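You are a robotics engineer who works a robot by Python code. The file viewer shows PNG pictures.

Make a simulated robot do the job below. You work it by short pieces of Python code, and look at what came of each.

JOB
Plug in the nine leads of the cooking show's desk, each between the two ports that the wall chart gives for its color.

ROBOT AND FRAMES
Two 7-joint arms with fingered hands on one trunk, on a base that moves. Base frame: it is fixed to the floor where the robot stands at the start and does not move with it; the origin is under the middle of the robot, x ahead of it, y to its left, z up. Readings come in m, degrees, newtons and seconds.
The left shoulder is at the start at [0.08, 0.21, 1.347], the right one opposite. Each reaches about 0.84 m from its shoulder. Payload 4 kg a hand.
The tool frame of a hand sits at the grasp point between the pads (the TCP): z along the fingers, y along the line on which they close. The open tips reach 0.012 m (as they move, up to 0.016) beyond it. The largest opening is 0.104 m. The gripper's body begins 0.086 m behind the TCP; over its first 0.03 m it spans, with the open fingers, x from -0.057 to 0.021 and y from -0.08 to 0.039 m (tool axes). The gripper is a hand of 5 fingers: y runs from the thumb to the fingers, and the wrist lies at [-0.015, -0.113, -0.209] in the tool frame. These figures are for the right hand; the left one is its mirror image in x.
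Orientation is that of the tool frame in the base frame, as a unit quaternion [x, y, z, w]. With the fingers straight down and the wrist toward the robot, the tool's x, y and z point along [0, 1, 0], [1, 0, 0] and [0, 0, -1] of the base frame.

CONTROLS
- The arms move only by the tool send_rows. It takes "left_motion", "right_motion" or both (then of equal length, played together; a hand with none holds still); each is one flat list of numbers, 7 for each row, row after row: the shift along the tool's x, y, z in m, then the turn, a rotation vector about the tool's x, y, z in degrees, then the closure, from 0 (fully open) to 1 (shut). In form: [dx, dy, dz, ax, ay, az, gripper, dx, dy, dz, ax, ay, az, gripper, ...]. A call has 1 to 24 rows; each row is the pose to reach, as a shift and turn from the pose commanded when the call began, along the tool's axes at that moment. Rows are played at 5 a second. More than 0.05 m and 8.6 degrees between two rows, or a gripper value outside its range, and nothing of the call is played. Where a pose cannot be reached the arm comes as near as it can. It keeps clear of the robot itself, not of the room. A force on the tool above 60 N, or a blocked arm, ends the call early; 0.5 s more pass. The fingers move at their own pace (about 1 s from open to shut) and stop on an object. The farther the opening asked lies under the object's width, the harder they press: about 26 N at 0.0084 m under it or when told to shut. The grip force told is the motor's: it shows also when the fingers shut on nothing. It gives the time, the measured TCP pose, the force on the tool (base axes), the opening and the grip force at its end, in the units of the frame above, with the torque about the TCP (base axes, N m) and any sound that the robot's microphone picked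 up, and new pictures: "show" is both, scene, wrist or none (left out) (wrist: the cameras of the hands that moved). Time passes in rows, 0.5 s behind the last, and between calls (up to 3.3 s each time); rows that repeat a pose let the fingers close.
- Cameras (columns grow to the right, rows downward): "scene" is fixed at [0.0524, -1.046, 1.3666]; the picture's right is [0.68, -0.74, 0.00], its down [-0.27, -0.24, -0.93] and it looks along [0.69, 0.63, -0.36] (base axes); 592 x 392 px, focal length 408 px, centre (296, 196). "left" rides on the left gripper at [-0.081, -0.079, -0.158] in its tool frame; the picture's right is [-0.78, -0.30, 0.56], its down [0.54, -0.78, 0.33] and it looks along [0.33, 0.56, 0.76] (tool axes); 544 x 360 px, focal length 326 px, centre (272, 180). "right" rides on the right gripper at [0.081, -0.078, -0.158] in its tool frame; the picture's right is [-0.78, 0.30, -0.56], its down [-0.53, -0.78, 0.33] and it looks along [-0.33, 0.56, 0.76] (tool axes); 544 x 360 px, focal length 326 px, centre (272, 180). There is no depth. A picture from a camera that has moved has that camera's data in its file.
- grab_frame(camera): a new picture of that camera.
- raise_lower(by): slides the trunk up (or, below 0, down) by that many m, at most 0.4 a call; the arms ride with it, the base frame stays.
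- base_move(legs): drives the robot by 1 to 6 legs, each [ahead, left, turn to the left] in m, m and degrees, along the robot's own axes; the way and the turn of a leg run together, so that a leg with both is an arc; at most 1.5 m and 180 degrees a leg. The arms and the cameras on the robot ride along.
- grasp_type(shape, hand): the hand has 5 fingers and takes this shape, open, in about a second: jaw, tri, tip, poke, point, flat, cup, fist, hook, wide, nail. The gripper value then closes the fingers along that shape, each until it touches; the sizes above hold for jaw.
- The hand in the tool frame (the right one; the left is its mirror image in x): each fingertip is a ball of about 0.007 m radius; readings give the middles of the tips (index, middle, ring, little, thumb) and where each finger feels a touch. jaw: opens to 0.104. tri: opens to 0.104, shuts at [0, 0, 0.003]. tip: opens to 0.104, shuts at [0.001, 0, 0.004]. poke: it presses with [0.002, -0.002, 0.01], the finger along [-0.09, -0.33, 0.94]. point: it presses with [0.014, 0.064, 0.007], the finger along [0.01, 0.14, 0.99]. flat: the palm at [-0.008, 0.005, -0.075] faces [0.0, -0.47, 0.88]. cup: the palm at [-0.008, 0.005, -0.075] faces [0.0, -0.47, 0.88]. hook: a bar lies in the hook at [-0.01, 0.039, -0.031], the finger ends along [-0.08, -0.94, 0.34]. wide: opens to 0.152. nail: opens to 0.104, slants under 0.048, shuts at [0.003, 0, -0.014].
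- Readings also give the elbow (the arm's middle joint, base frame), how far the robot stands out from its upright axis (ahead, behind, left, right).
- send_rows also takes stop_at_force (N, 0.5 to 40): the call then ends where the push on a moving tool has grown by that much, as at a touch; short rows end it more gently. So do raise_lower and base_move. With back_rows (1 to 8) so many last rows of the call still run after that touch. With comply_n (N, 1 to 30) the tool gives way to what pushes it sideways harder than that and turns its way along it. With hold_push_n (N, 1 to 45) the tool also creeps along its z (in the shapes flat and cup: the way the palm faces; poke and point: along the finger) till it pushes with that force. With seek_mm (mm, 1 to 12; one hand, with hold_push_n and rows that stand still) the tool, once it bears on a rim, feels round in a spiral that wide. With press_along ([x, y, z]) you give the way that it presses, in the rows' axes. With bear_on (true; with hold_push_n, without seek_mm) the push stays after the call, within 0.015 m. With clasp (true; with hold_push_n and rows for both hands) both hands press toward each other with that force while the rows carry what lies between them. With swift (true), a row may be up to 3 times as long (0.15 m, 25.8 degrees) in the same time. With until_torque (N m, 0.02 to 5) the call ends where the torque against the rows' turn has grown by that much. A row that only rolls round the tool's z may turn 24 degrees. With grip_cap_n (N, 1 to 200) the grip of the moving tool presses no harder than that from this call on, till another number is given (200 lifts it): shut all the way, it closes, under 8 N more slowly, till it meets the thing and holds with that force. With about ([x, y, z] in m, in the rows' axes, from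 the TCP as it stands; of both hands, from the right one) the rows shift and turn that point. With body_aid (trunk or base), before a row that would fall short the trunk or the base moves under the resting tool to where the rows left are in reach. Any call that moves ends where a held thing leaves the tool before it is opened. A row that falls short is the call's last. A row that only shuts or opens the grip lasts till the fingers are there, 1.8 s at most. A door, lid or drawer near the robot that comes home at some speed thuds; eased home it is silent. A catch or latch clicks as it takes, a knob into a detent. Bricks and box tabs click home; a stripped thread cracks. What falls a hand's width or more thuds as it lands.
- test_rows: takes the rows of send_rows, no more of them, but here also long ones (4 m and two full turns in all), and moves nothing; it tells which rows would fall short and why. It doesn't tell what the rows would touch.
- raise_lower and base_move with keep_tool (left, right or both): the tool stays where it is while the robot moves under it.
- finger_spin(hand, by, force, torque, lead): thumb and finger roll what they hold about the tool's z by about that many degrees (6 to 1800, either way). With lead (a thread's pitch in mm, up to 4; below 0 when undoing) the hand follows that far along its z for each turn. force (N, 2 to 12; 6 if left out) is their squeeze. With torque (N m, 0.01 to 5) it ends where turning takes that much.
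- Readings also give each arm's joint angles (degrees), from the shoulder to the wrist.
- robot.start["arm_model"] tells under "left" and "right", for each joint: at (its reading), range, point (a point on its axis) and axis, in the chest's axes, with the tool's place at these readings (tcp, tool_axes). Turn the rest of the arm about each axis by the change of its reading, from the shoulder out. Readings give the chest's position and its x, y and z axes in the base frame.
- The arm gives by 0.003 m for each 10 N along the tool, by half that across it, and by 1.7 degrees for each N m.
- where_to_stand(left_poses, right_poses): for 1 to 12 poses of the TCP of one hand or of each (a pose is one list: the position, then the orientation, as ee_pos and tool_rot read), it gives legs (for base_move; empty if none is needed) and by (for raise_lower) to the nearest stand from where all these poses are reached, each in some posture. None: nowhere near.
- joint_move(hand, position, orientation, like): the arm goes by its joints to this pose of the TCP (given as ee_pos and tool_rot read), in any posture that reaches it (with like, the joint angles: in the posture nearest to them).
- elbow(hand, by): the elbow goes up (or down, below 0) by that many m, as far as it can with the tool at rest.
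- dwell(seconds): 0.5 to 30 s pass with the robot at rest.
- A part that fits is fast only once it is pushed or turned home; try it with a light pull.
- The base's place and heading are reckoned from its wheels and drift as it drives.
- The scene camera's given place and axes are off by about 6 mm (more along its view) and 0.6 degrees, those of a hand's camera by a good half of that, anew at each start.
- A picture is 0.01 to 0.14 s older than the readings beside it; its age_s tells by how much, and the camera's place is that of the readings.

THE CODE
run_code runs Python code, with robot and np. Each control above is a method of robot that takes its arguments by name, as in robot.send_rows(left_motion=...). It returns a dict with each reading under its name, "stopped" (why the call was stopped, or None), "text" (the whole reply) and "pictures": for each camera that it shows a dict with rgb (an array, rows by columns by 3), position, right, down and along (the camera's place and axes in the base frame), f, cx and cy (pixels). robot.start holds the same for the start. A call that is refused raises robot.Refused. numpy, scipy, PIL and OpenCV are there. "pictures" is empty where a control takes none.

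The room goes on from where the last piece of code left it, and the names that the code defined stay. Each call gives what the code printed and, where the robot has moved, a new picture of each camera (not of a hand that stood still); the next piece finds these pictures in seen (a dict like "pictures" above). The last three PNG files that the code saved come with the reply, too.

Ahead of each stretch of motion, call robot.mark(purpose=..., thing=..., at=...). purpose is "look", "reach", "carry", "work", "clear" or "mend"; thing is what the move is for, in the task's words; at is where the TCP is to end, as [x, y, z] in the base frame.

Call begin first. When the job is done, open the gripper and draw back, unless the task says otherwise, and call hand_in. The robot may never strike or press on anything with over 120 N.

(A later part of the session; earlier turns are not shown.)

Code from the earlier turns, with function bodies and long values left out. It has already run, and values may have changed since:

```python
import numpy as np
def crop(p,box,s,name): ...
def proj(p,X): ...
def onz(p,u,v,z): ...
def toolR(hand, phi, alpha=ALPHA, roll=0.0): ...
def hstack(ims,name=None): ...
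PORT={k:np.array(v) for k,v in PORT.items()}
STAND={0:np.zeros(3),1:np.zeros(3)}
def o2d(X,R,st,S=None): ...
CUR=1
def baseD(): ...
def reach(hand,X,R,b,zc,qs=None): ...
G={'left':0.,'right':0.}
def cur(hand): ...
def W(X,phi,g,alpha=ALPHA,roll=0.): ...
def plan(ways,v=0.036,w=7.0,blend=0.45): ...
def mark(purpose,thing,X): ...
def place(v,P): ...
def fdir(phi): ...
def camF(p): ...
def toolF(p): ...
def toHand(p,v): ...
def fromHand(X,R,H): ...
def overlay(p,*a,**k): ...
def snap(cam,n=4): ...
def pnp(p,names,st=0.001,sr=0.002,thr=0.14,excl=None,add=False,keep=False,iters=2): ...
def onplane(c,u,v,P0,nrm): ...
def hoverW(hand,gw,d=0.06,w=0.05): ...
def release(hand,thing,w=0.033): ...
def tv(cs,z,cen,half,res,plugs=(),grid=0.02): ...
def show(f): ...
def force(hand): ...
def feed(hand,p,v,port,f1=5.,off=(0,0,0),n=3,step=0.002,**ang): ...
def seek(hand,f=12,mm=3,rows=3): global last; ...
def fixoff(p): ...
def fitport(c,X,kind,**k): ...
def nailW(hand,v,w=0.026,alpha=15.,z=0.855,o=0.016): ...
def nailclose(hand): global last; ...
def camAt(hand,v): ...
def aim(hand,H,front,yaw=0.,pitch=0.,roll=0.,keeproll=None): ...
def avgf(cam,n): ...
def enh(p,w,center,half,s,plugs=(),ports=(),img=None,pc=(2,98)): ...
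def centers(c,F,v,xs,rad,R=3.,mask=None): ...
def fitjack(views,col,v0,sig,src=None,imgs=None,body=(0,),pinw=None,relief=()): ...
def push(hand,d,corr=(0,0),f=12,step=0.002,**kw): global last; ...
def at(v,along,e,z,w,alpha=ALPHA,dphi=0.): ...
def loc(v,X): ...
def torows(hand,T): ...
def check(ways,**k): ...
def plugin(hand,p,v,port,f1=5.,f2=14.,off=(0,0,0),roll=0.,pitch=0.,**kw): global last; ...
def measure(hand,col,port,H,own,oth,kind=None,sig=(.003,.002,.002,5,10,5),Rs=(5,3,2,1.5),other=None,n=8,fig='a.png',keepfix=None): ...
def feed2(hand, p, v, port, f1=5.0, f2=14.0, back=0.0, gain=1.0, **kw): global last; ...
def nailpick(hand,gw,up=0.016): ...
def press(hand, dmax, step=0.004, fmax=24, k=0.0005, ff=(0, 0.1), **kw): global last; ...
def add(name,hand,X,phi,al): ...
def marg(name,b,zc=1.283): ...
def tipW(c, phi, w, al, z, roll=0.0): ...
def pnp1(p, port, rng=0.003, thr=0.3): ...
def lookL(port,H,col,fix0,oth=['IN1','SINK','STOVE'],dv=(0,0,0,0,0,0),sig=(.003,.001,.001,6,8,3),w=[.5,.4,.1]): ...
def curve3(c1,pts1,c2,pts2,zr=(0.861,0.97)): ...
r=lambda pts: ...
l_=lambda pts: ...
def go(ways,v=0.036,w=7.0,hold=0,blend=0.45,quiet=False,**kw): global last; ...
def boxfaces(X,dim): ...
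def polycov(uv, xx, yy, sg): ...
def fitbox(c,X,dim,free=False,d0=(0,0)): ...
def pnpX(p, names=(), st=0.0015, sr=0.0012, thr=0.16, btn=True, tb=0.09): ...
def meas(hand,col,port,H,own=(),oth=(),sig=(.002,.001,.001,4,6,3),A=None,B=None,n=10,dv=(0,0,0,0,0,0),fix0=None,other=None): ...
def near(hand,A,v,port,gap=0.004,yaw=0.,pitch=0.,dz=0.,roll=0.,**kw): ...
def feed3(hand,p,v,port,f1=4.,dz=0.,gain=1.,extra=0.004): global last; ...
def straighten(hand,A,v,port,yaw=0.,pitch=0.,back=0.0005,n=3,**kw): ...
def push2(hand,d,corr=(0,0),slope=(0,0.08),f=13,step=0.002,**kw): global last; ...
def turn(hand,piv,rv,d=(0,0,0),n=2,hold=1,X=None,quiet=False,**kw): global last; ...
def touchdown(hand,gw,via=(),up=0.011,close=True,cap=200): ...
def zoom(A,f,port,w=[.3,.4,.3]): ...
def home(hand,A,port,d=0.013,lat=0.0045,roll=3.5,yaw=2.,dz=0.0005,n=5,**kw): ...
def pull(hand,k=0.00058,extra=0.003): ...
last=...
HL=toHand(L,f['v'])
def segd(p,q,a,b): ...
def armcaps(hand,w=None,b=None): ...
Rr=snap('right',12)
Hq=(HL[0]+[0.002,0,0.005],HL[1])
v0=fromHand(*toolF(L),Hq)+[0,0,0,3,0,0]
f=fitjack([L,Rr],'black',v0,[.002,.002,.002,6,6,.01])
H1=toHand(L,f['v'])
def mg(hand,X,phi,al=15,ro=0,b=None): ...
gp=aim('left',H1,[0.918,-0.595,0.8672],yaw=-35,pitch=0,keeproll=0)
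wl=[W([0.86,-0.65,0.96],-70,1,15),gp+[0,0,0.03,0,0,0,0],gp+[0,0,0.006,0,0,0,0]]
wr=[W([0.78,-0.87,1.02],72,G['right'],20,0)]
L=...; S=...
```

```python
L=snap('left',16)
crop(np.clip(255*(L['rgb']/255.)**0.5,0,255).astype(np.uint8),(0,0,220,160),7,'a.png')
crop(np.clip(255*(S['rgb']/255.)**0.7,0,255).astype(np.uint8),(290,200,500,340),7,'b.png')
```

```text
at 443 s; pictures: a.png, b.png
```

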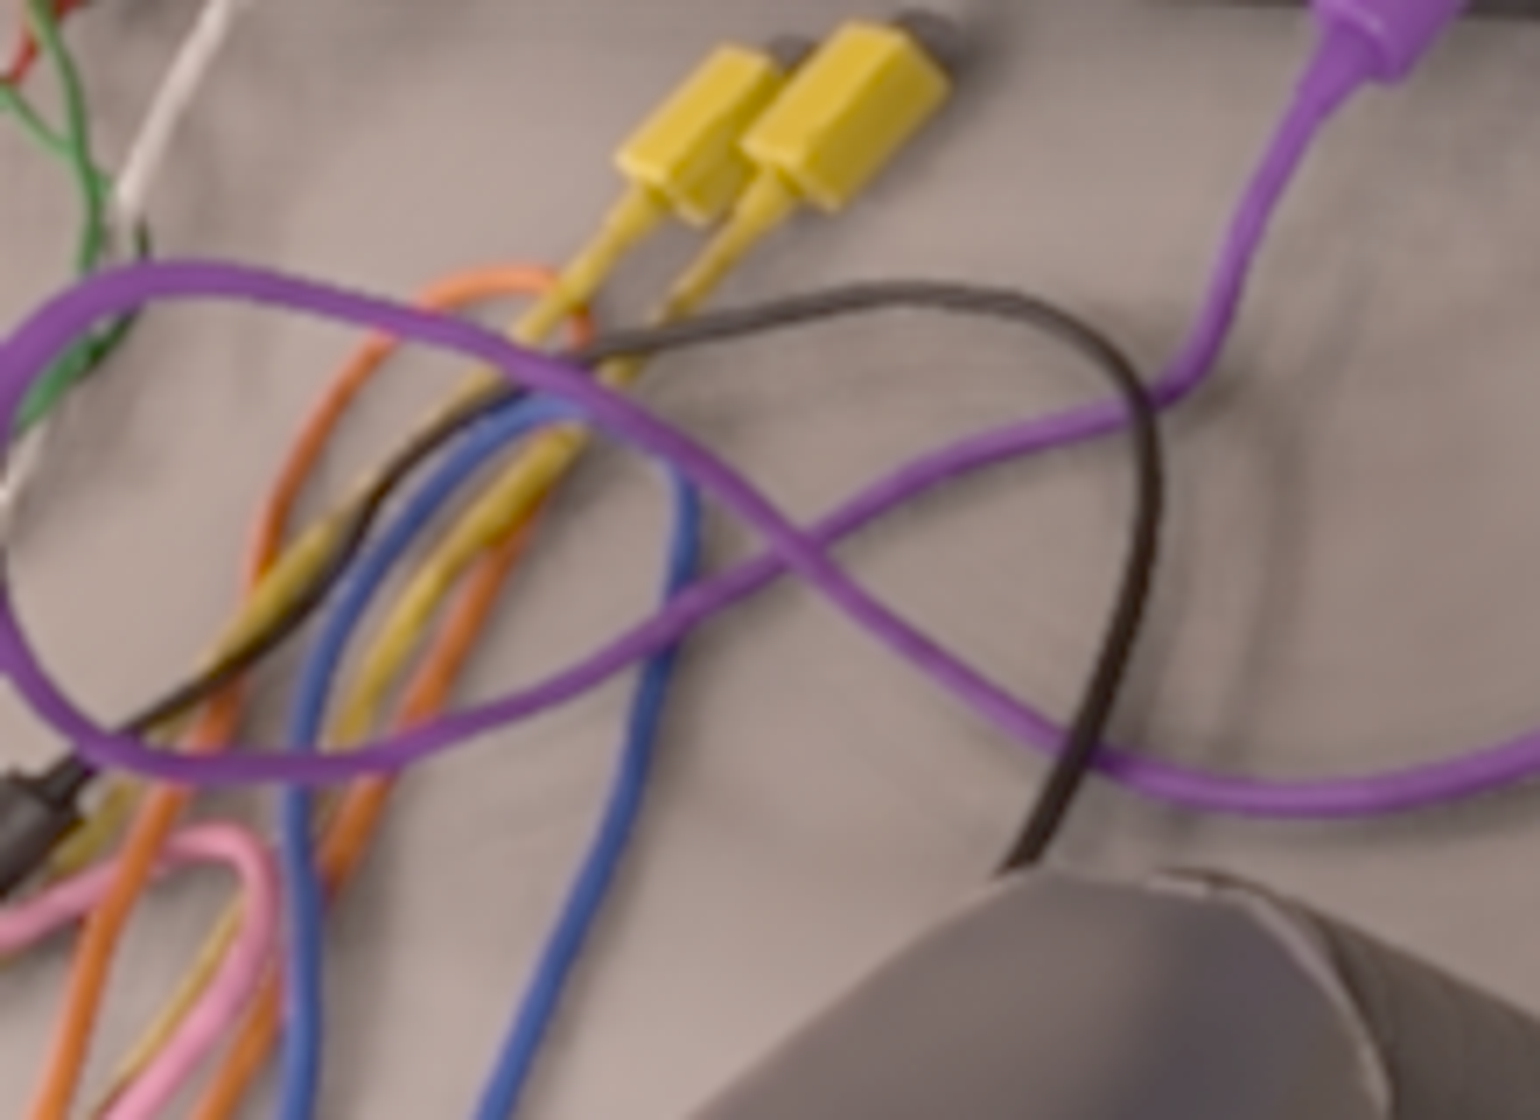

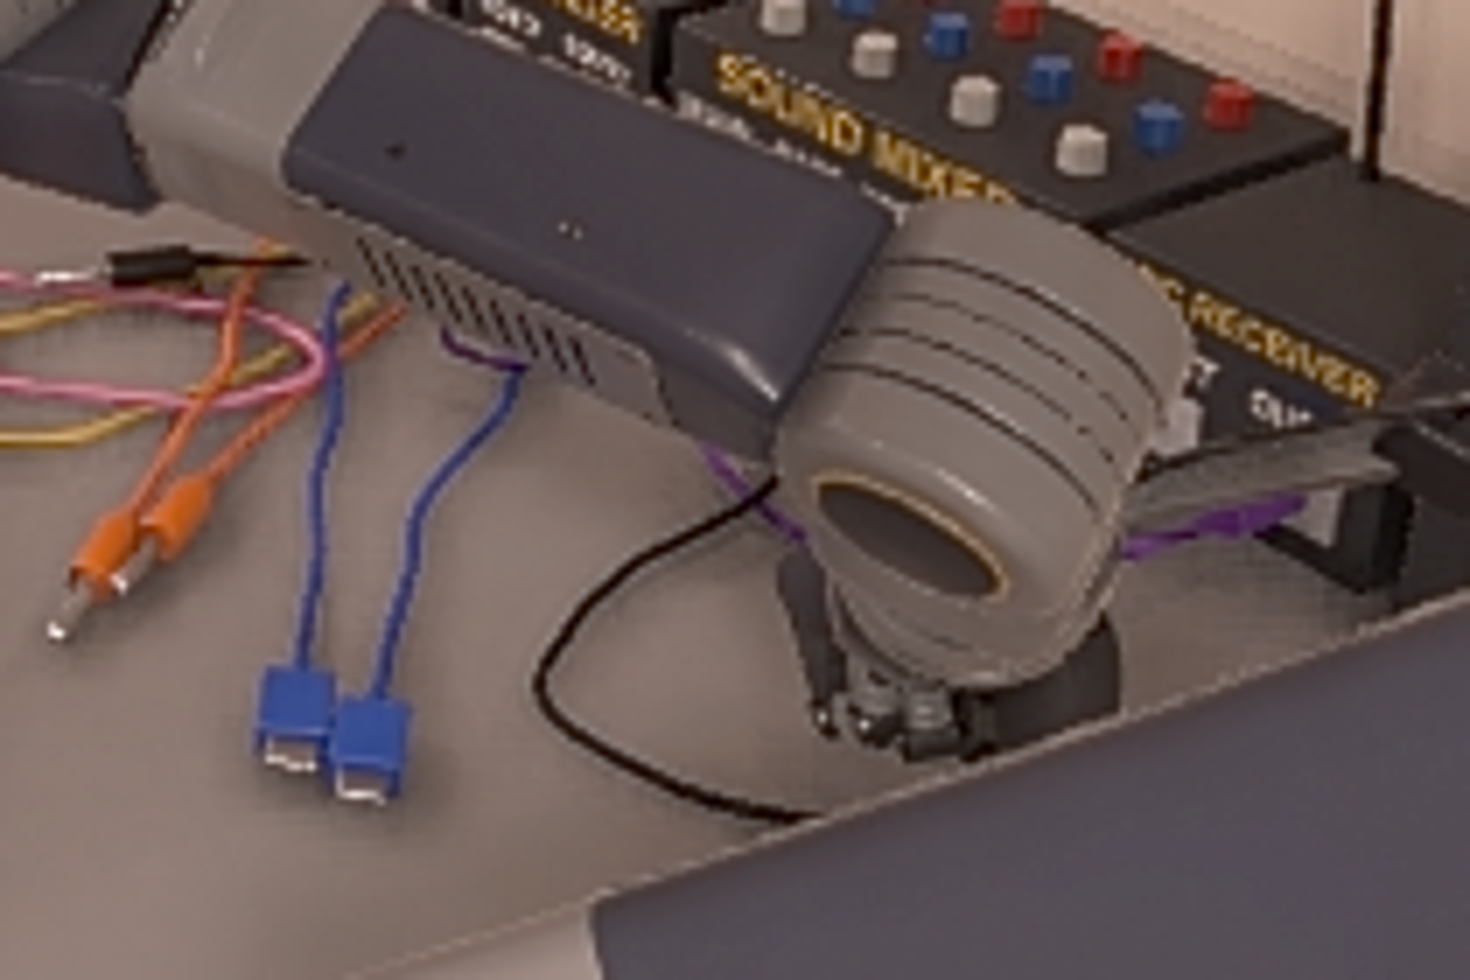

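```python
def capd(c1,c2): return min(segd(a,b_,c,d)-r-s for a,b_,r in c1 for c,d,s in c2)
def obs_search(hand,other_ws,pts,Xs,phis,ars,top=8,b=None):
    o='left' if hand=='right' else 'right';oc=[armcaps(o,w,b) for w in other_ws];out=[]
    for X in Xs:
      for phi in phis:
        for al,ro in ars:
            w=W(X,phi,0.7,al,ro);c=camAt(hand,w);uv=np.array([proj(c,x) for x in pts]);u=uv[:,0] if hand=='left' else 544-uv[:,0]
            if (pts[0]-c['position'])@c['along']<0.05 or uv[:,1].min()<25 or uv[:,1].max()>330 or u.max()>515 or u.min()<60 or np.any((u<320)&(uv[:,1]>105)): continue
            vis=min(segd(c['position'],x+(c['position']-x)*0.03/np.linalg.norm(c['position']-x),a,b_)-r for a,b_,r in oc[0][:3] for x in pts)
            if vis<0: continue
            m=mg(hand,X,phi,al,ro,b)
            if m<10: continue
            cd=min(capd(armcaps(hand,w,b),k) for k in oc)
            if cd<0.015: continue
            d=pts[0]-c['position'];out.append((round(float(np.linalg.norm(d)),3),X,phi,al,ro,m,round(float(vis),3),round(float(cd),3),np.round(uv[0]).tolist(),np.round(d/np.linalg.norm(d),2).tolist()))
    for r in sorted(out,key=lambda r:r[0])[:top]: print(r)
import itertools
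ow=[W([1.03,-0.609,0.872],0,1,15),W([0.906,-0.586,0.855],-37,1,15),W([0.88,-0.586,0.93],-37,1,15)]
obs_search('left',ow,[PORT['SPK'],PORT['SPK']-[0.04,0,0]],list(itertools.product((0.88,0.94,1.0),(-0.25,-0.31,-0.37),(0.98,1.03))),(-125,-110,-95,-80),((20,0),(35,0),(35,20),(50,10)),top=14)
```

```text
(0.497, (1.0, -0.31, 0.98), -125, 50, 10, 23, 0.001, 0.086, [329.0, 136.0], [0.26, -0.83, -0.49])
(0.518, (1.0, -0.25, 0.98), -125, 35, 0, 18, 0.0, 0.123, [382.0, 52.0], [0.26, -0.81, -0.53])
(0.54, (1.0, -0.25, 0.98), -125, 35, 20, 23, 0.001, 0.104, [382.0, 121.0], [0.33, -0.84, -0.44])
(0.542, (1.0, -0.25, 0.98), -110, 50, 10, 24, 0.002, 0.096, [403.0, 147.0], [0.29, -0.84, -0.45])
(0.548, (1.0, -0.25, 0.98), -125, 50, 10, 19, 0.004, 0.124, [346.0, 123.0], [0.24, -0.86, -0.45])
(0.572, (1.0, -0.25, 1.03), -125, 50, 10, 19, 0.002, 0.131, [336.0, 148.0], [0.23, -0.83, -0.52])
at 443 s; pictures: none, as the robot has not moved
```

```python
def clear2(ways,**k):
    Tt,n=plan(ways,**k);o=[]
    for i in range(n):
        o.append(capd(armcaps('left',Tt['left'][i] if 'left' in Tt else None),armcaps('right',Tt['right'][i] if 'right' in Tt else None)))
    print('arm-arm clearance cm',np.round(np.array(o)*100).astype(int).tolist())
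v1=fromHand(*toolF(L),H1);v1[2]=0.8672;v1[4]=0;v1[5]=0
release('left','black lead plug',0.028)
L=snap('left',6);f=fitjack([L],'black',v1,[.004,.004,.0002,8,.3,.01]);show(f);v1=f['v']
overlay(L,[('j',v1)],center=v1[:3],half=(130,90),s=4,gamma=0.6).save('a.png')
c=cur('left');gL=G['left']
wl=[c+[0,0,0.05,0,0,0,0],W([0.91,-0.50,1.0],-65,gL,20),W([0.975,-0.29,0.995],-120,gL,45,12)]
gw=nailW('right',v1,0.026,o=0.017);hv=hoverW('right',gw,0.065,0.034);print(np.round(gw,3),np.round(hv,3))
wr=[W([0.82,-0.83,1.02],50,G['right'],20),W([0.86,-0.70,0.99],0,G['right'],17),hv]
check({'left':wl,'right':wr});clear2({'left':wl,'right':wr})
```

```text
[  0.9171  -0.5972   0.8672 -42.2851   0.0097  -0.    ] med 0.24 n 117 bias [-0.17] sd [0.1 0.2 0.2] [0.5 0.3 0. ]
[  0.905  -0.587   0.855 -42.285  15.      0.      0.75 ] [  0.932  -0.576   0.913 -42.285  15.      0.      0.673]
19 rows: ['every row is in reach']
arm-arm clearance cm [13, 12, 10, 10, 11, 11, 12, 13, 14, 15, 16, 16, 15, 14, 13, 11, 10, 10, 9]
at 445 s; pictures: scene, left, a.png
```

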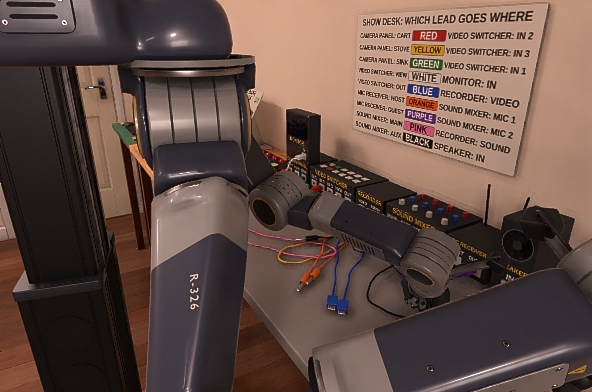

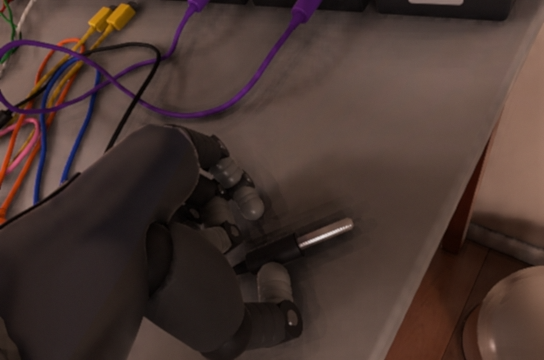

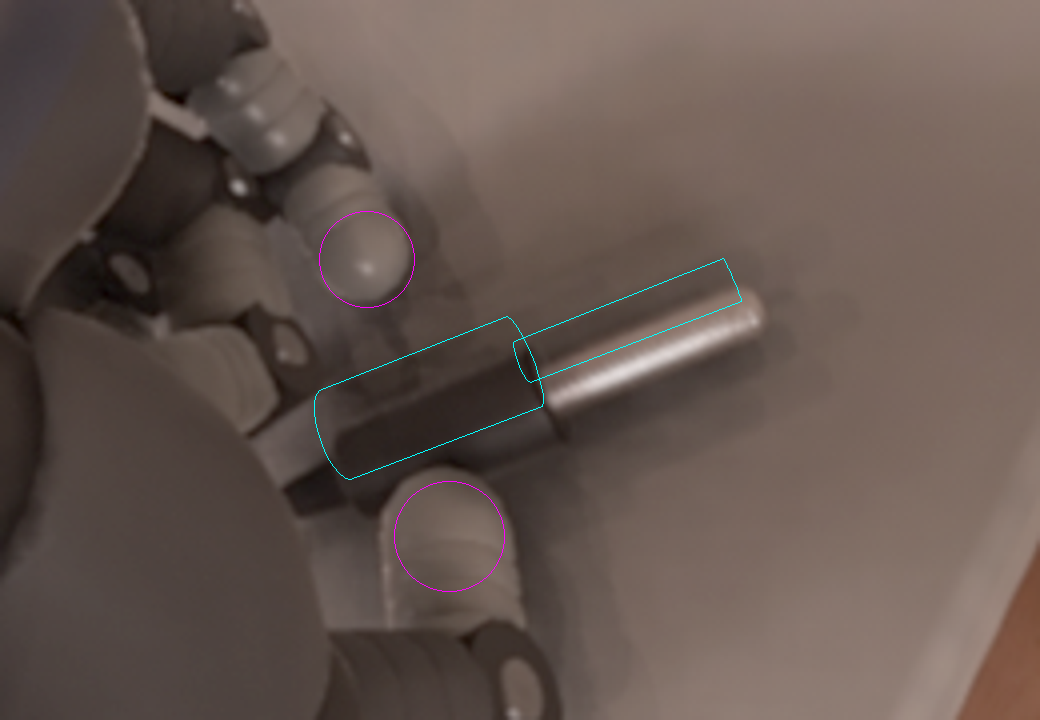

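```python
mark('reach','black lead plug',gw)
go({'left':wl,'right':wr})
L=snap('left',8);Rr=snap('right',8)
hstack([overlay(Rr,[('j',v1)],center=v1[:3],half=(130,90),s=3,gamma=0.6,ports=['SPK']),overlay(L,[('j',v1)],center=[0.98,-0.55,0.87],half=(100,70),s=4,gamma=0.6,ports=['SPK','HOST','MIC1','AUX'])],'a.png')
```

```text
left [   0.9789   -0.2896    0.9946 -119.9871   44.8024   12.5379] F [ 0.3 -0.5 -0.2] M [-0.01  0.01  0.05] open 0.0278 grip 0.2 q [ 27.  21.   2.  87.  64. -92. -22.]
right [  0.9294  -0.5755   0.9117 -42.2203  15.0344  -0.1409] F [-0.   0.4  0.4] M [-0.01  0.01 -0.01] open 0.0339 grip 0.0 q [ -38.   47.   19.   51.  -50. -115.  137.]
  t 450.0
at 450 s; pictures: scene, right, left, a.png
```

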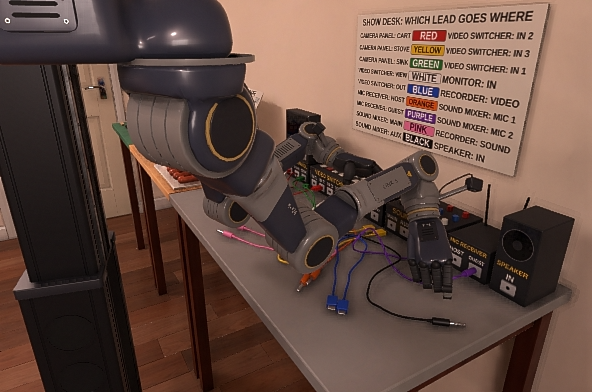

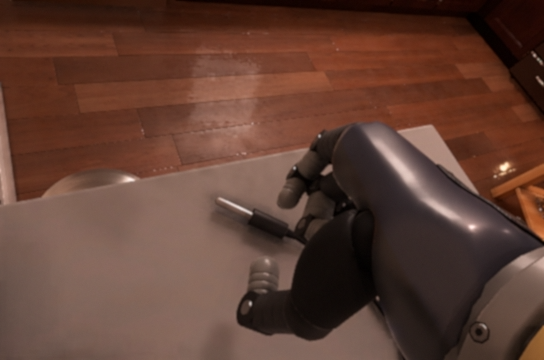

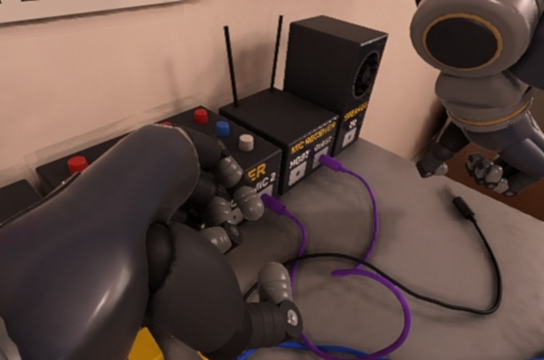

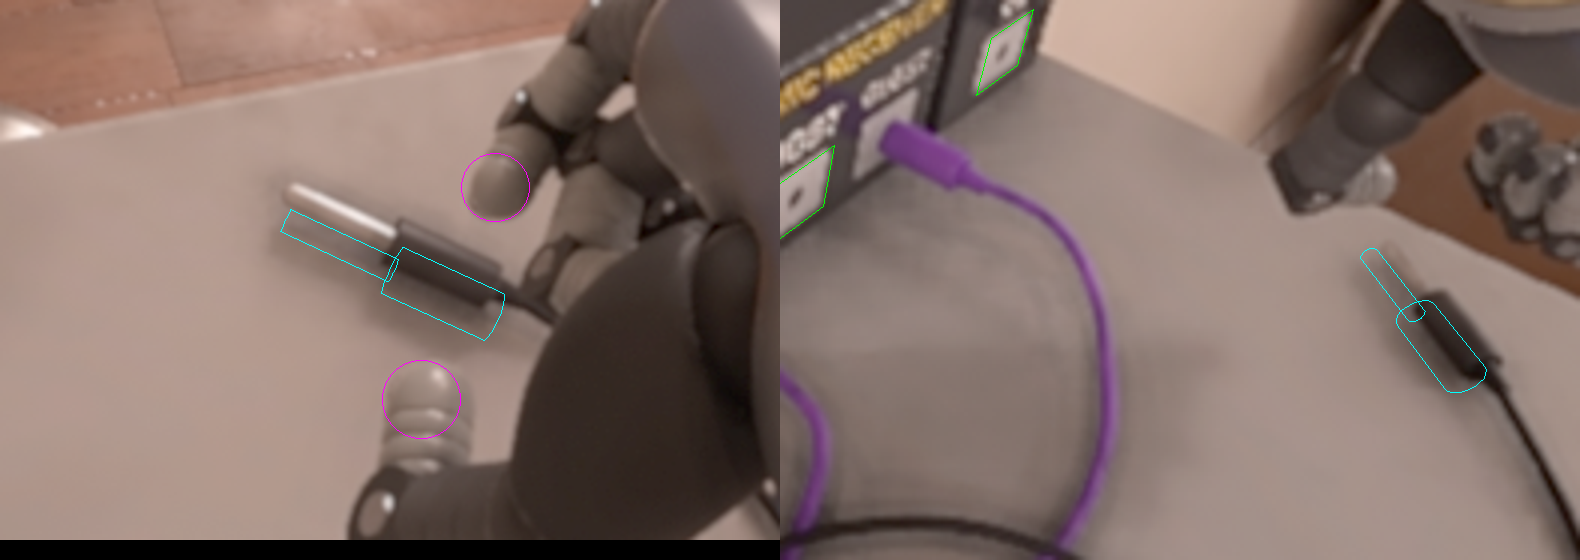

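```python
print(STAND[CUR],np.round(o2d(np.array(last['right_elbow']),None,CUR)[0],3))
L=snap('left',12);pnp(L,['SPK','HOST'],st=(0.004,0.004,0.001),sr=0.003,thr=0.2);L.pop('fix',None)
v0=v1.copy();v0[:3]=onz(camF(Rr),(254,214),0.8672) if False else v1[:3]+[-0.006,-0.006,0]
f=fitjack([Rr],'black',v0,[.004,.004,.0002,6,.3,.01]);show(f);v1=f['v']
hstack([overlay(Rr,[('j',v1)],center=v1[:3],half=(80,60),s=5,gamma=0.6),overlay(L,[('j',v1)],center=v1[:3],half=(50,40),s=7,gamma=0.6)],'a.png')
```

```text
[-0.0032 -0.0151  0.0155] [ 0.659 -0.491  1.061]
pnp left [('SPK', 0.1), ('HOST', 0.1)] dropped [] fix [-1.4 -1.5 -0.2] [0.   0.03 0.07] res [0.08 0.08]
[  0.9141  -0.605    0.8672 -42.1328  -0.005    0.    ] med 0.12 n 98 bias [0.24] sd [0.2 0.2 0.2] [0.7 0.3 0. ]
at 450 s; pictures: a.png
```

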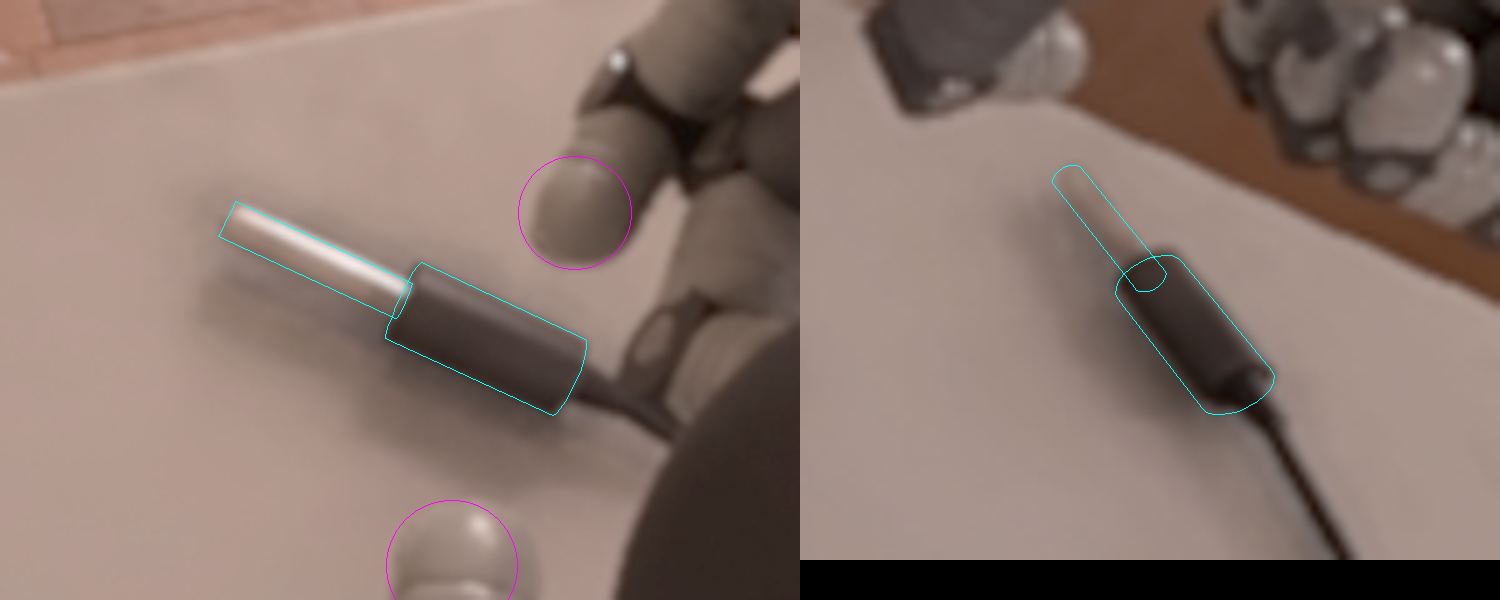

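```python
gw=nailW('right',v1,0.026,o=0.017)
if check({'right':[gw+[0,0,0.016,0,0,0,0],gw]}):
    go({'right':[gw+[0,0,0.014,0,0,0,0]]},v=0.02,quiet=True)
    go({'right':[gw+[0,0,-0.005,0,0,0,0]]},v=0.005,stop_at_force=2.5)
    Rr=snap('right',6);overlay(Rr,[('j',v1)],center=v1[:3],half=(110,80),s=4,gamma=0.6).save('a.png')
```

```text
4 rows: ['every row is in reach']
right [  0.9017  -0.595    0.8531 -42.2203  15.0344  -0.1409] F [-1.3  0.8  2. ] M [ 0.05 -0.02  0.02] open 0.0261 grip 0.0 q [ -38.   38.   20.   54.  -47. -109.  140.]
  t 453.4 stopped in row 6 (right hand): the force on the tool changed by as much as was asked; the commanded pose now lies on the row's line, as far along as the tool got {'right_touch': [None, None, None, None, [-0.0037, -0.023, -0.0074]]}
at 453 s; pictures: scene, right, a.png
```

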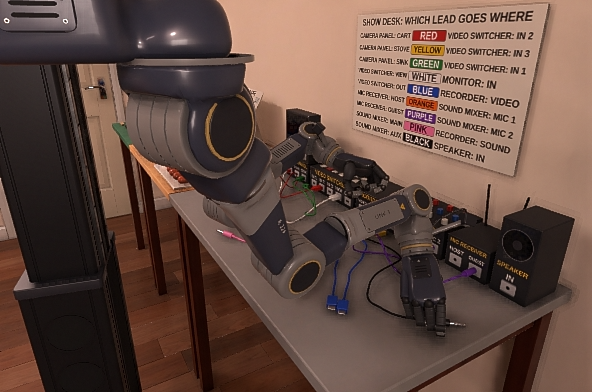

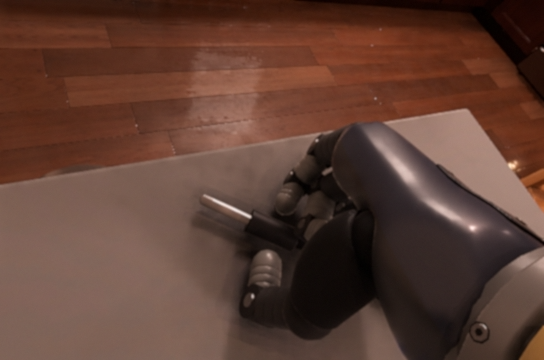

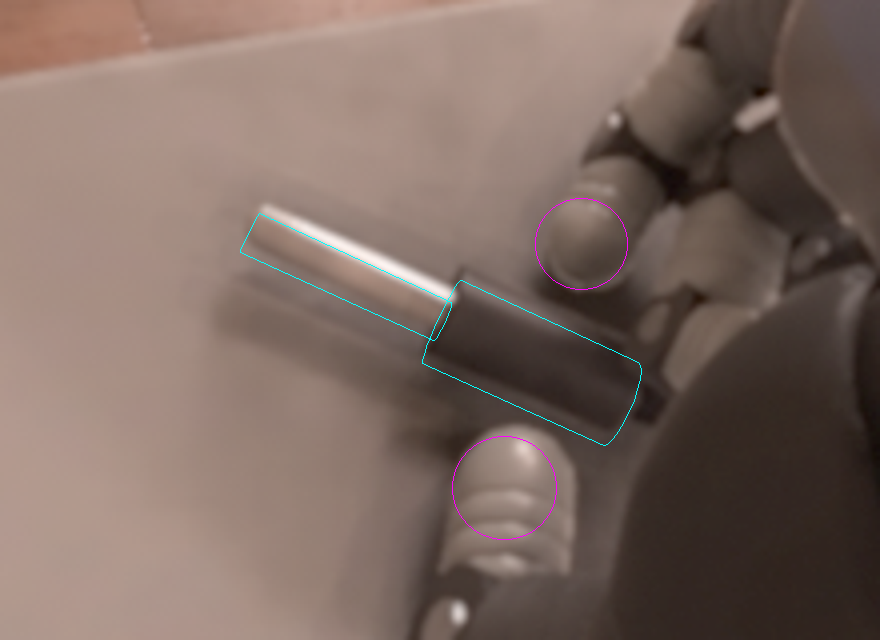

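```python
nailclose('right')
Rr=snap('right',6);f=fitjack([Rr],'black',v1,[.002,.002,.0004,5,2,.01]);show(f);HR=toHand(Rr,f['v']);print(HR[0])
if last['right_opening']>0.005:
    pre=aim('right',HR,PORT['SPK']-[0.046,0,0],keeproll=8);print(np.round(pre,3))
    mark('carry','black lead plug to SPEAKER IN',pre)
    c=cur('right');wr=[c+[0,0,0.02,0,0,0,0],W([0.96,-0.607,0.895],-15,1,15,4),pre]
    if check({'right':wr}):
        go({'right':wr},v=0.022,grip_cap_n=14)
        A,B,f=meas('right','black','SPK',HR,own=['SPK'],oth=['HOST','SPK'])
```

```text
right [  0.903   -0.5948   0.8535 -42.2129  15.133   -0.0845] F [-0.7 -1.   4.1] M [ 0.    0.02 -0.05] open 0.0093 grip 6.1 q [ -38.   38.   20.   53.  -47. -109.  140.]
  t 455.7  {'left_mean force': [-0.02, 0.11, -0.01], 'right_mean force': [0.06, -0.1, 3.17], 'right_touch': [[0.0029, 0.0069, -0.0133], None, None, None, [0.0023, -0.008, -0.0132]]}
  tips [0.0035, 0.0103, -0.014] [0.0029, -0.014, -0.0155]
[  0.9138  -0.6057   0.8667 -44.2891  -1.7204   0.    ] med 0.26 n 67 bias [-0.13] sd [0.2 0.2 0.4] [1.  1.6 0. ]
[ 0.0172 -0.0001 -0.0099]
[ 1.025 -0.607  0.87   2.111 17.085  8.     1.   ]
9 rows: ['every row is in reach']
right [ 1.0235 -0.6075  0.8699  2.1036 17.0446  8.3702] F [-0.1  0.3  0.6] M [ 0.01  0.   -0.01] open 0.0071 grip 6.4 q [-28.  39.  14.  56. -38. -80.  99.]
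  t 458.2  {'right_touch': [[0.0029, 0.0054, -0.013], None, None, None, [0.0031, -0.0077, -0.014]]}
pnpX right ['SPK'] fix [ 0.4 -1.7  0.4] [-0.01 -0.   -0.  ] res [0.01]
pnpX left ['HOST', 'SPK'] fix [-0.8 -1.6 -0.6] [0.   0.01 0.  ] res [0.15 0.14]
[ 0.2  0.2 -0.2  0.  -0.1 -0.2 -0.1 -0.1 -0. ]
[ 1.0385 -0.6103  0.8828  0.5161 -2.0909  8.5552] med 0.12 n 74 bias [0.09] sd [0.2 0.3 0.9] [0.6 1.6 0. ]
pred [ 1.0382 -0.6117  0.8835 -0.1184  0.0318  8.5552]  tip-port mm [-16.5  -1.3  -2.4]
at 458 s; pictures: scene, right, a.png
```

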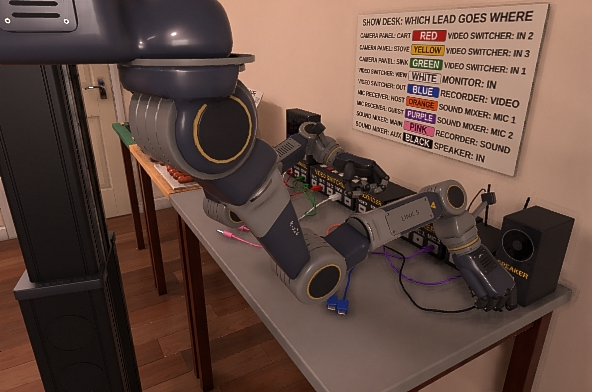

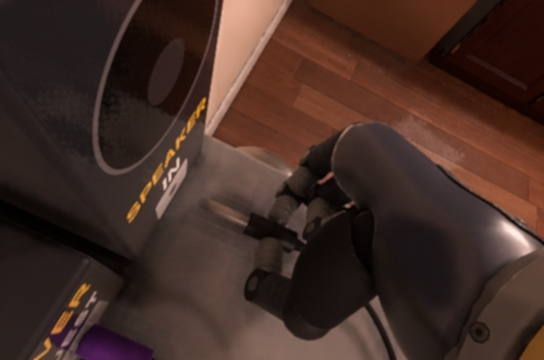

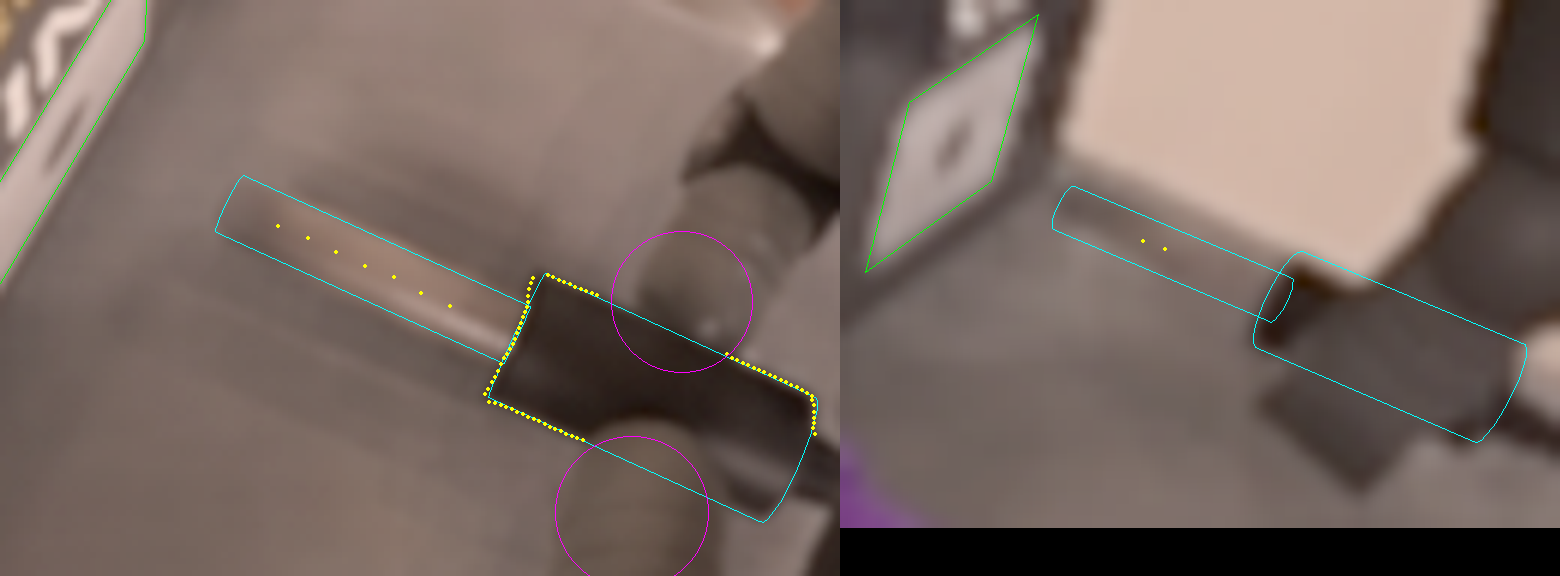

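```python
print(np.round(camF(A)['position'],3),np.round(o2d(np.array(last['right_elbow']),None,CUR)[0],3))
B2=snap('left',30);B2['fix']=B['fix'];A2=snap('right',20);A2['fix']=A['fix']
cen=place(f['v'],np.array([0.015,0,0]))
hstack([enh(B2,(1,1,1),cen,(26,20),14,[('j',f['v'])],pc=(3,70)),enh(B2,(1,-0.3,-0.9),cen,(26,20),14,[('j',f['v'])],pc=(3,80))],'a.png')
hstack([enh(A2,(1,1,1),cen,(60,40),6,[('j',f['v'])]),enh(A2,(1,-0.3,-0.9),cen,(60,40),6,[('j',f['v'])])],'b.png')
S=snap('scene',8);crop(np.clip(255*(S['rgb']/255.)**0.7,0,255).astype(np.uint8),(420,170,580,330),6,'c.png')
```

```text
[ 1.052 -0.553  1.064] [ 0.645 -0.537  1.034]
at 458 s; pictures: a.png, b.png, c.png
```

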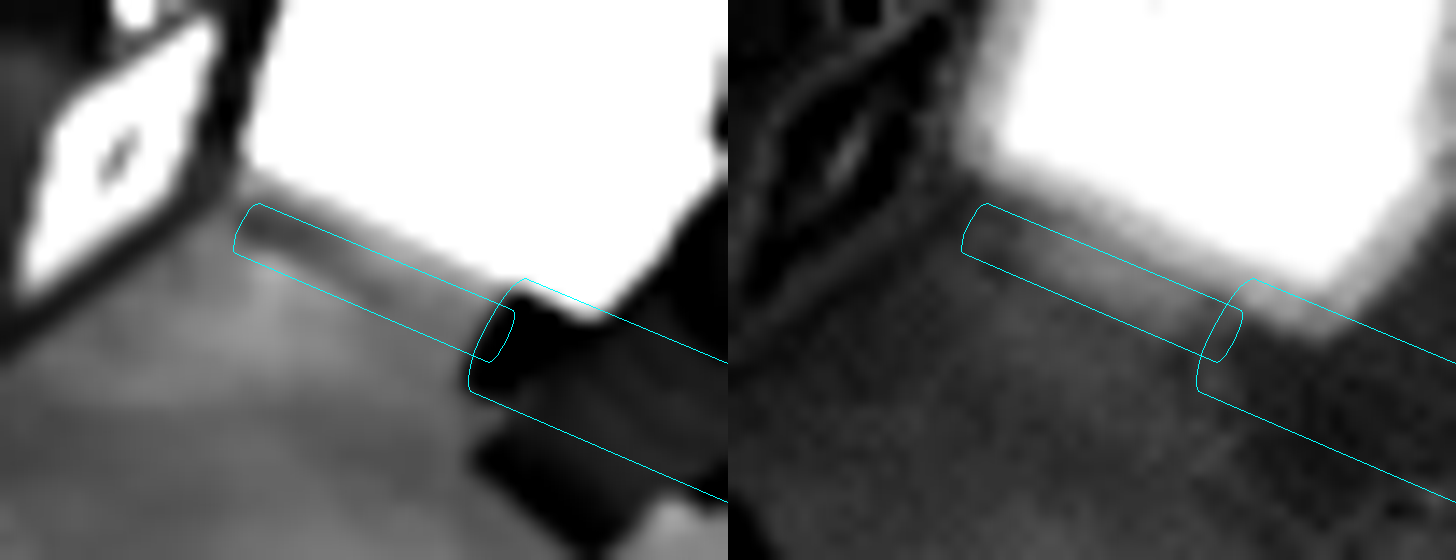

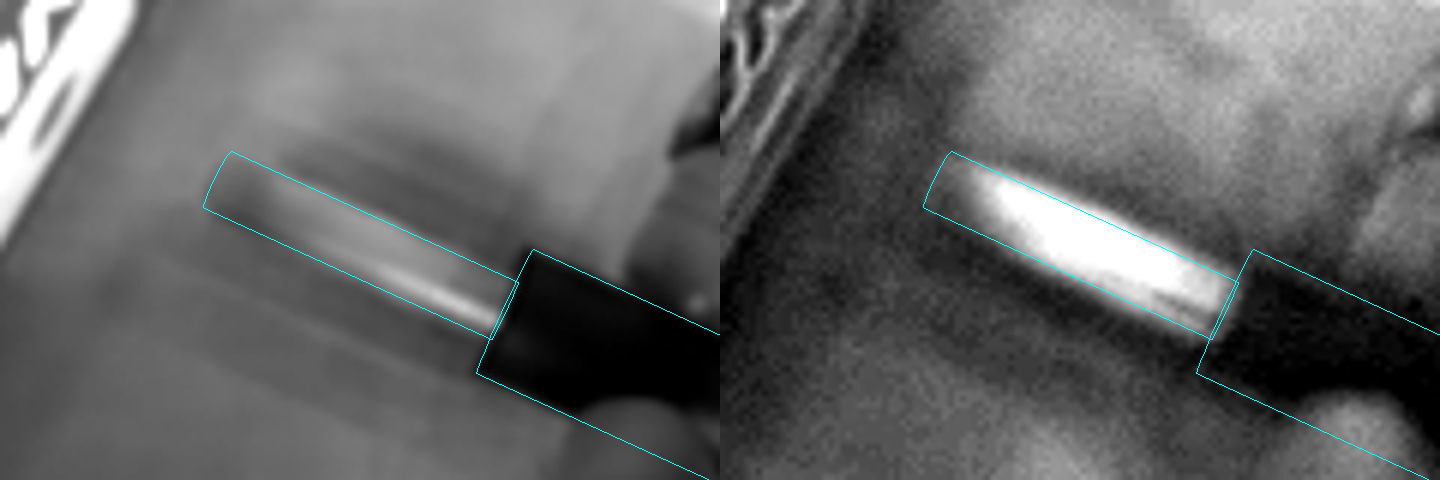

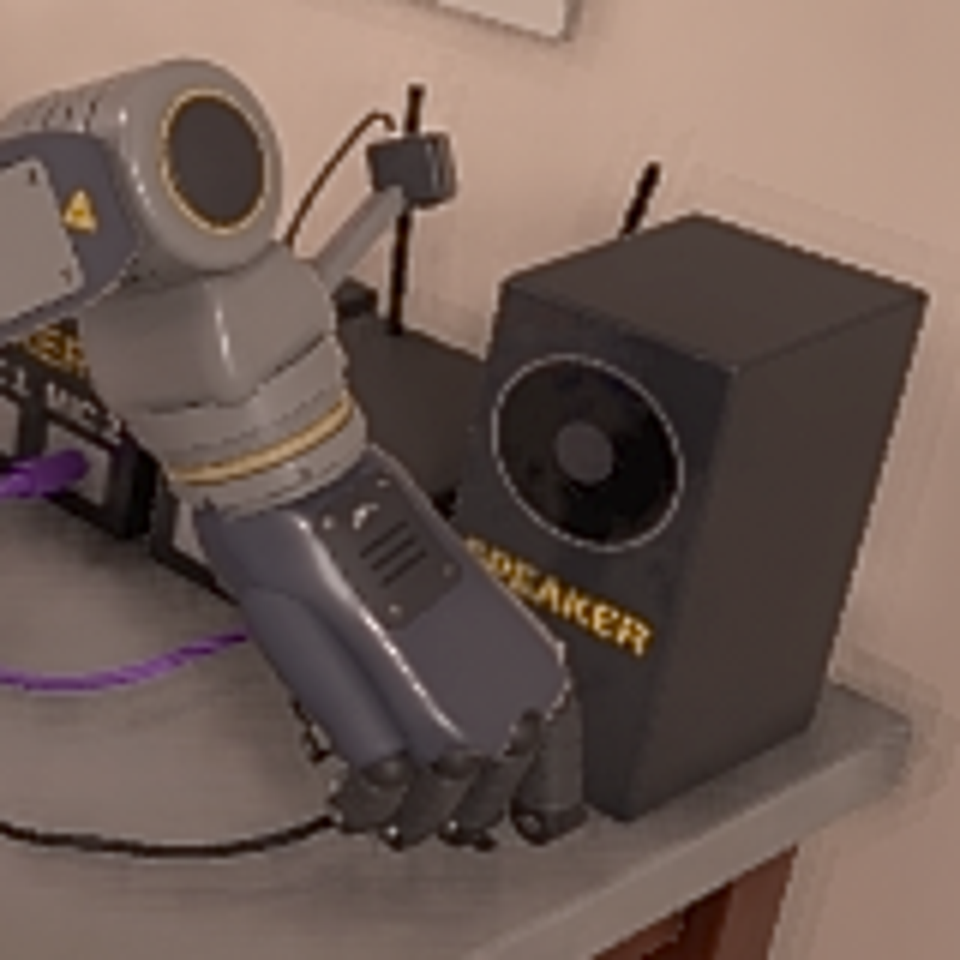

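```python
mark('work','black lead plug into SPEAKER IN',pre+[0.046,0,0,0,0,0,0])
HR=near('right',A,f['v'],'SPK',gap=0.004,roll=f['v'][5],grip_cap_n=200)
A,B,f=meas('right','black','SPK',HR,own=['SPK'],oth=['HOST','SPK'],n=16,fix0=A['fix'])
cen=place(f['v'],np.array([0.018,0,0]))
hstack([enh(B,(1,1,1),cen,(26,20),14,[('j',f['v'])],pc=(3,70)),enh(A,(1,-0.3,-0.9),cen,(60,40),6,[('j',f['v'])])],'b.png')
```

```text
right [ 1.0373 -0.6056  0.8688  2.1414 19.3433  7.8755] F [0.5 0.5 0. ] M [-0.05  0.02  0.01] open 0.0066 grip 11.7 q [-28.  40.  13.  54. -39. -78. 101.]
  t 459.3  {'right_touch': [[0.0046, 0.0053, -0.0131], None, None, None, [0.0027, -0.0076, -0.0144]]}
pnpX right [] fix [0. 0. 0.] [0. 0. 0.] res []
pnpX left ['HOST'] fix [-1.4 -0.8  0.1] [-0.01  0.01 -0.02] res [0.03]
[ 0.6  0.3  0.1 -0.1 -0.2 -0.1  0.1 -0.   0.1  0.1  0.2  0.1 -0.4 -0.4]
[ 1.0512 -0.6055  0.8841  7.3109  4.0641  8.3331] med 0.11 n 61 bias [0.01] sd [0.3 0.3 0.8] [0.6 1.6 0. ]
pred [ 1.0518 -0.6074  0.883   0.4418  0.1092  8.3331]  tip-port mm [-4.1  7.1  2.1]
at 459 s; pictures: scene, right, a.png, b.png
```

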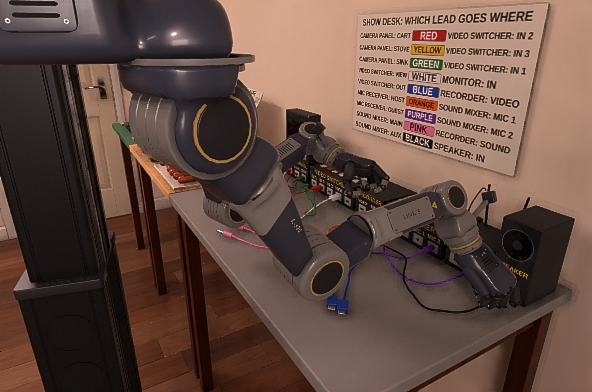

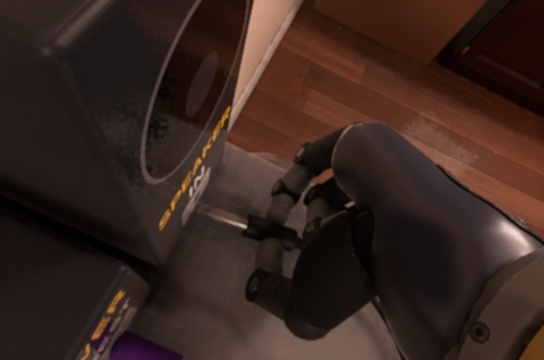

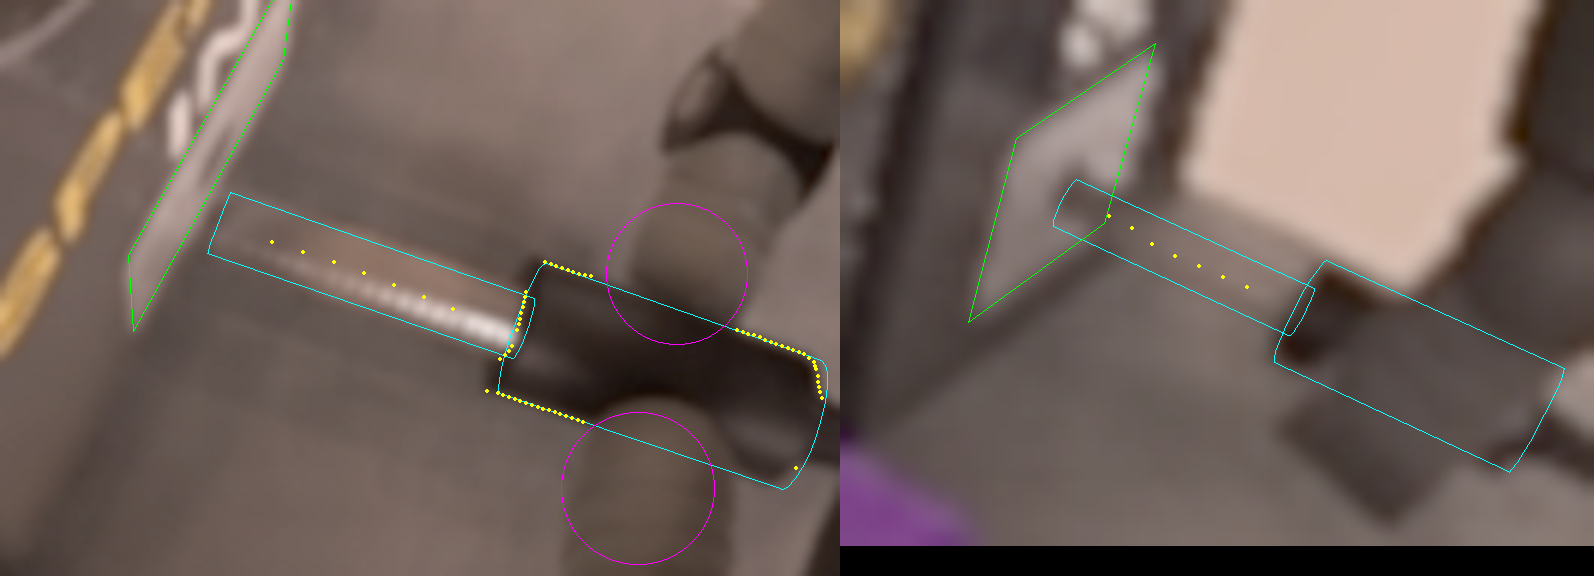

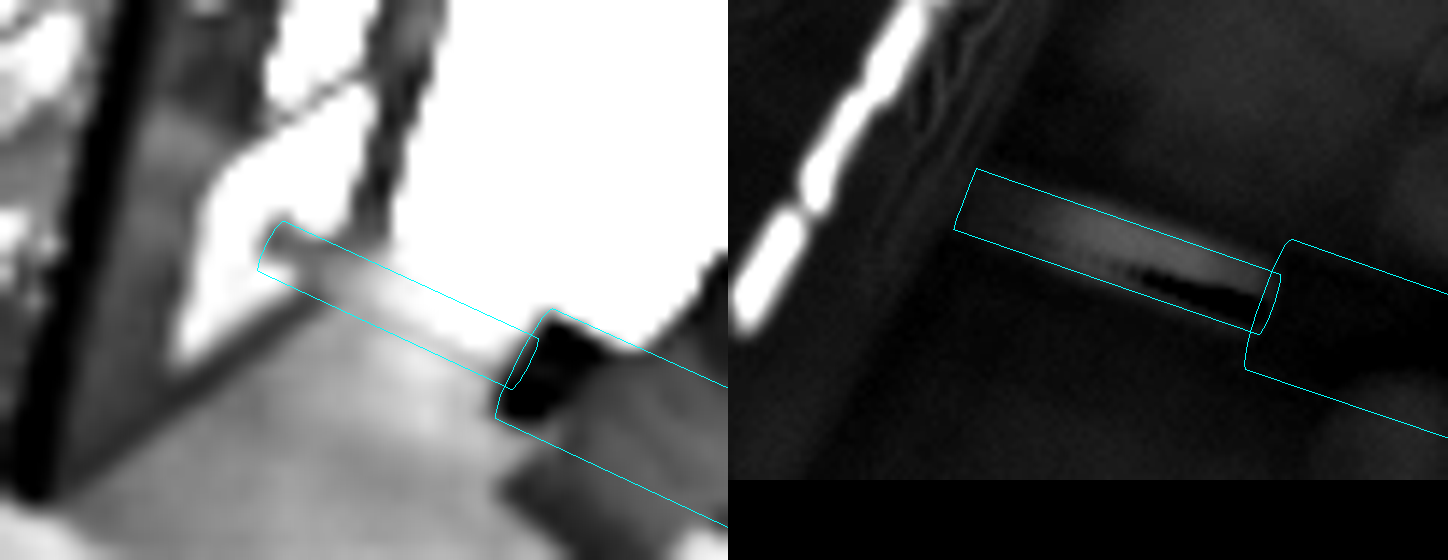

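```python
HR=near('right',A,f['v'],'SPK',gap=0.006,roll=f['v'][5])
A,B,f=meas('right','black','SPK',HR,own=['SPK'],oth=['HOST','SPK'],n=16,fix0=A['fix'])
```

```text
right [ 1.0346 -0.6074  0.8706 -5.9901 15.1595  7.5069] F [-0.4  0.8  0.7] M [-0.04 -0.02  0.01] open 0.0066 grip 11.3 q [-28.  46.  14.  46. -42. -84. 107.]
  t 460.3  {'right_touch': [[0.0054, 0.0052, -0.0133], None, None, None, [0.0037, -0.0079, -0.0144]]}
pnpX right [] fix [0. 0. 0.] [0. 0. 0.] res []
pnpX left ['HOST', 'SPK'] fix [-0.6 -2.1 -1. ] [ 0.02  0.01 -0.  ] res [0.18 0.2 ]
[-0.2  0.3  0.3 -0.  -0.2 -0.1]
[ 1.0509 -0.6078  0.8862 -0.9253  2.2756  8.3787] med 0.06 n 53 bias [0.2] sd [0.3 0.3 0.9] [1.5 4.6 0. ]
pred [ 1.0497 -0.6075  0.8855 -0.1635 -0.2428  8.3787]  tip-port mm [-4.1  0.5  3.2]
at 460 s; pictures: scene, right, a.png
```

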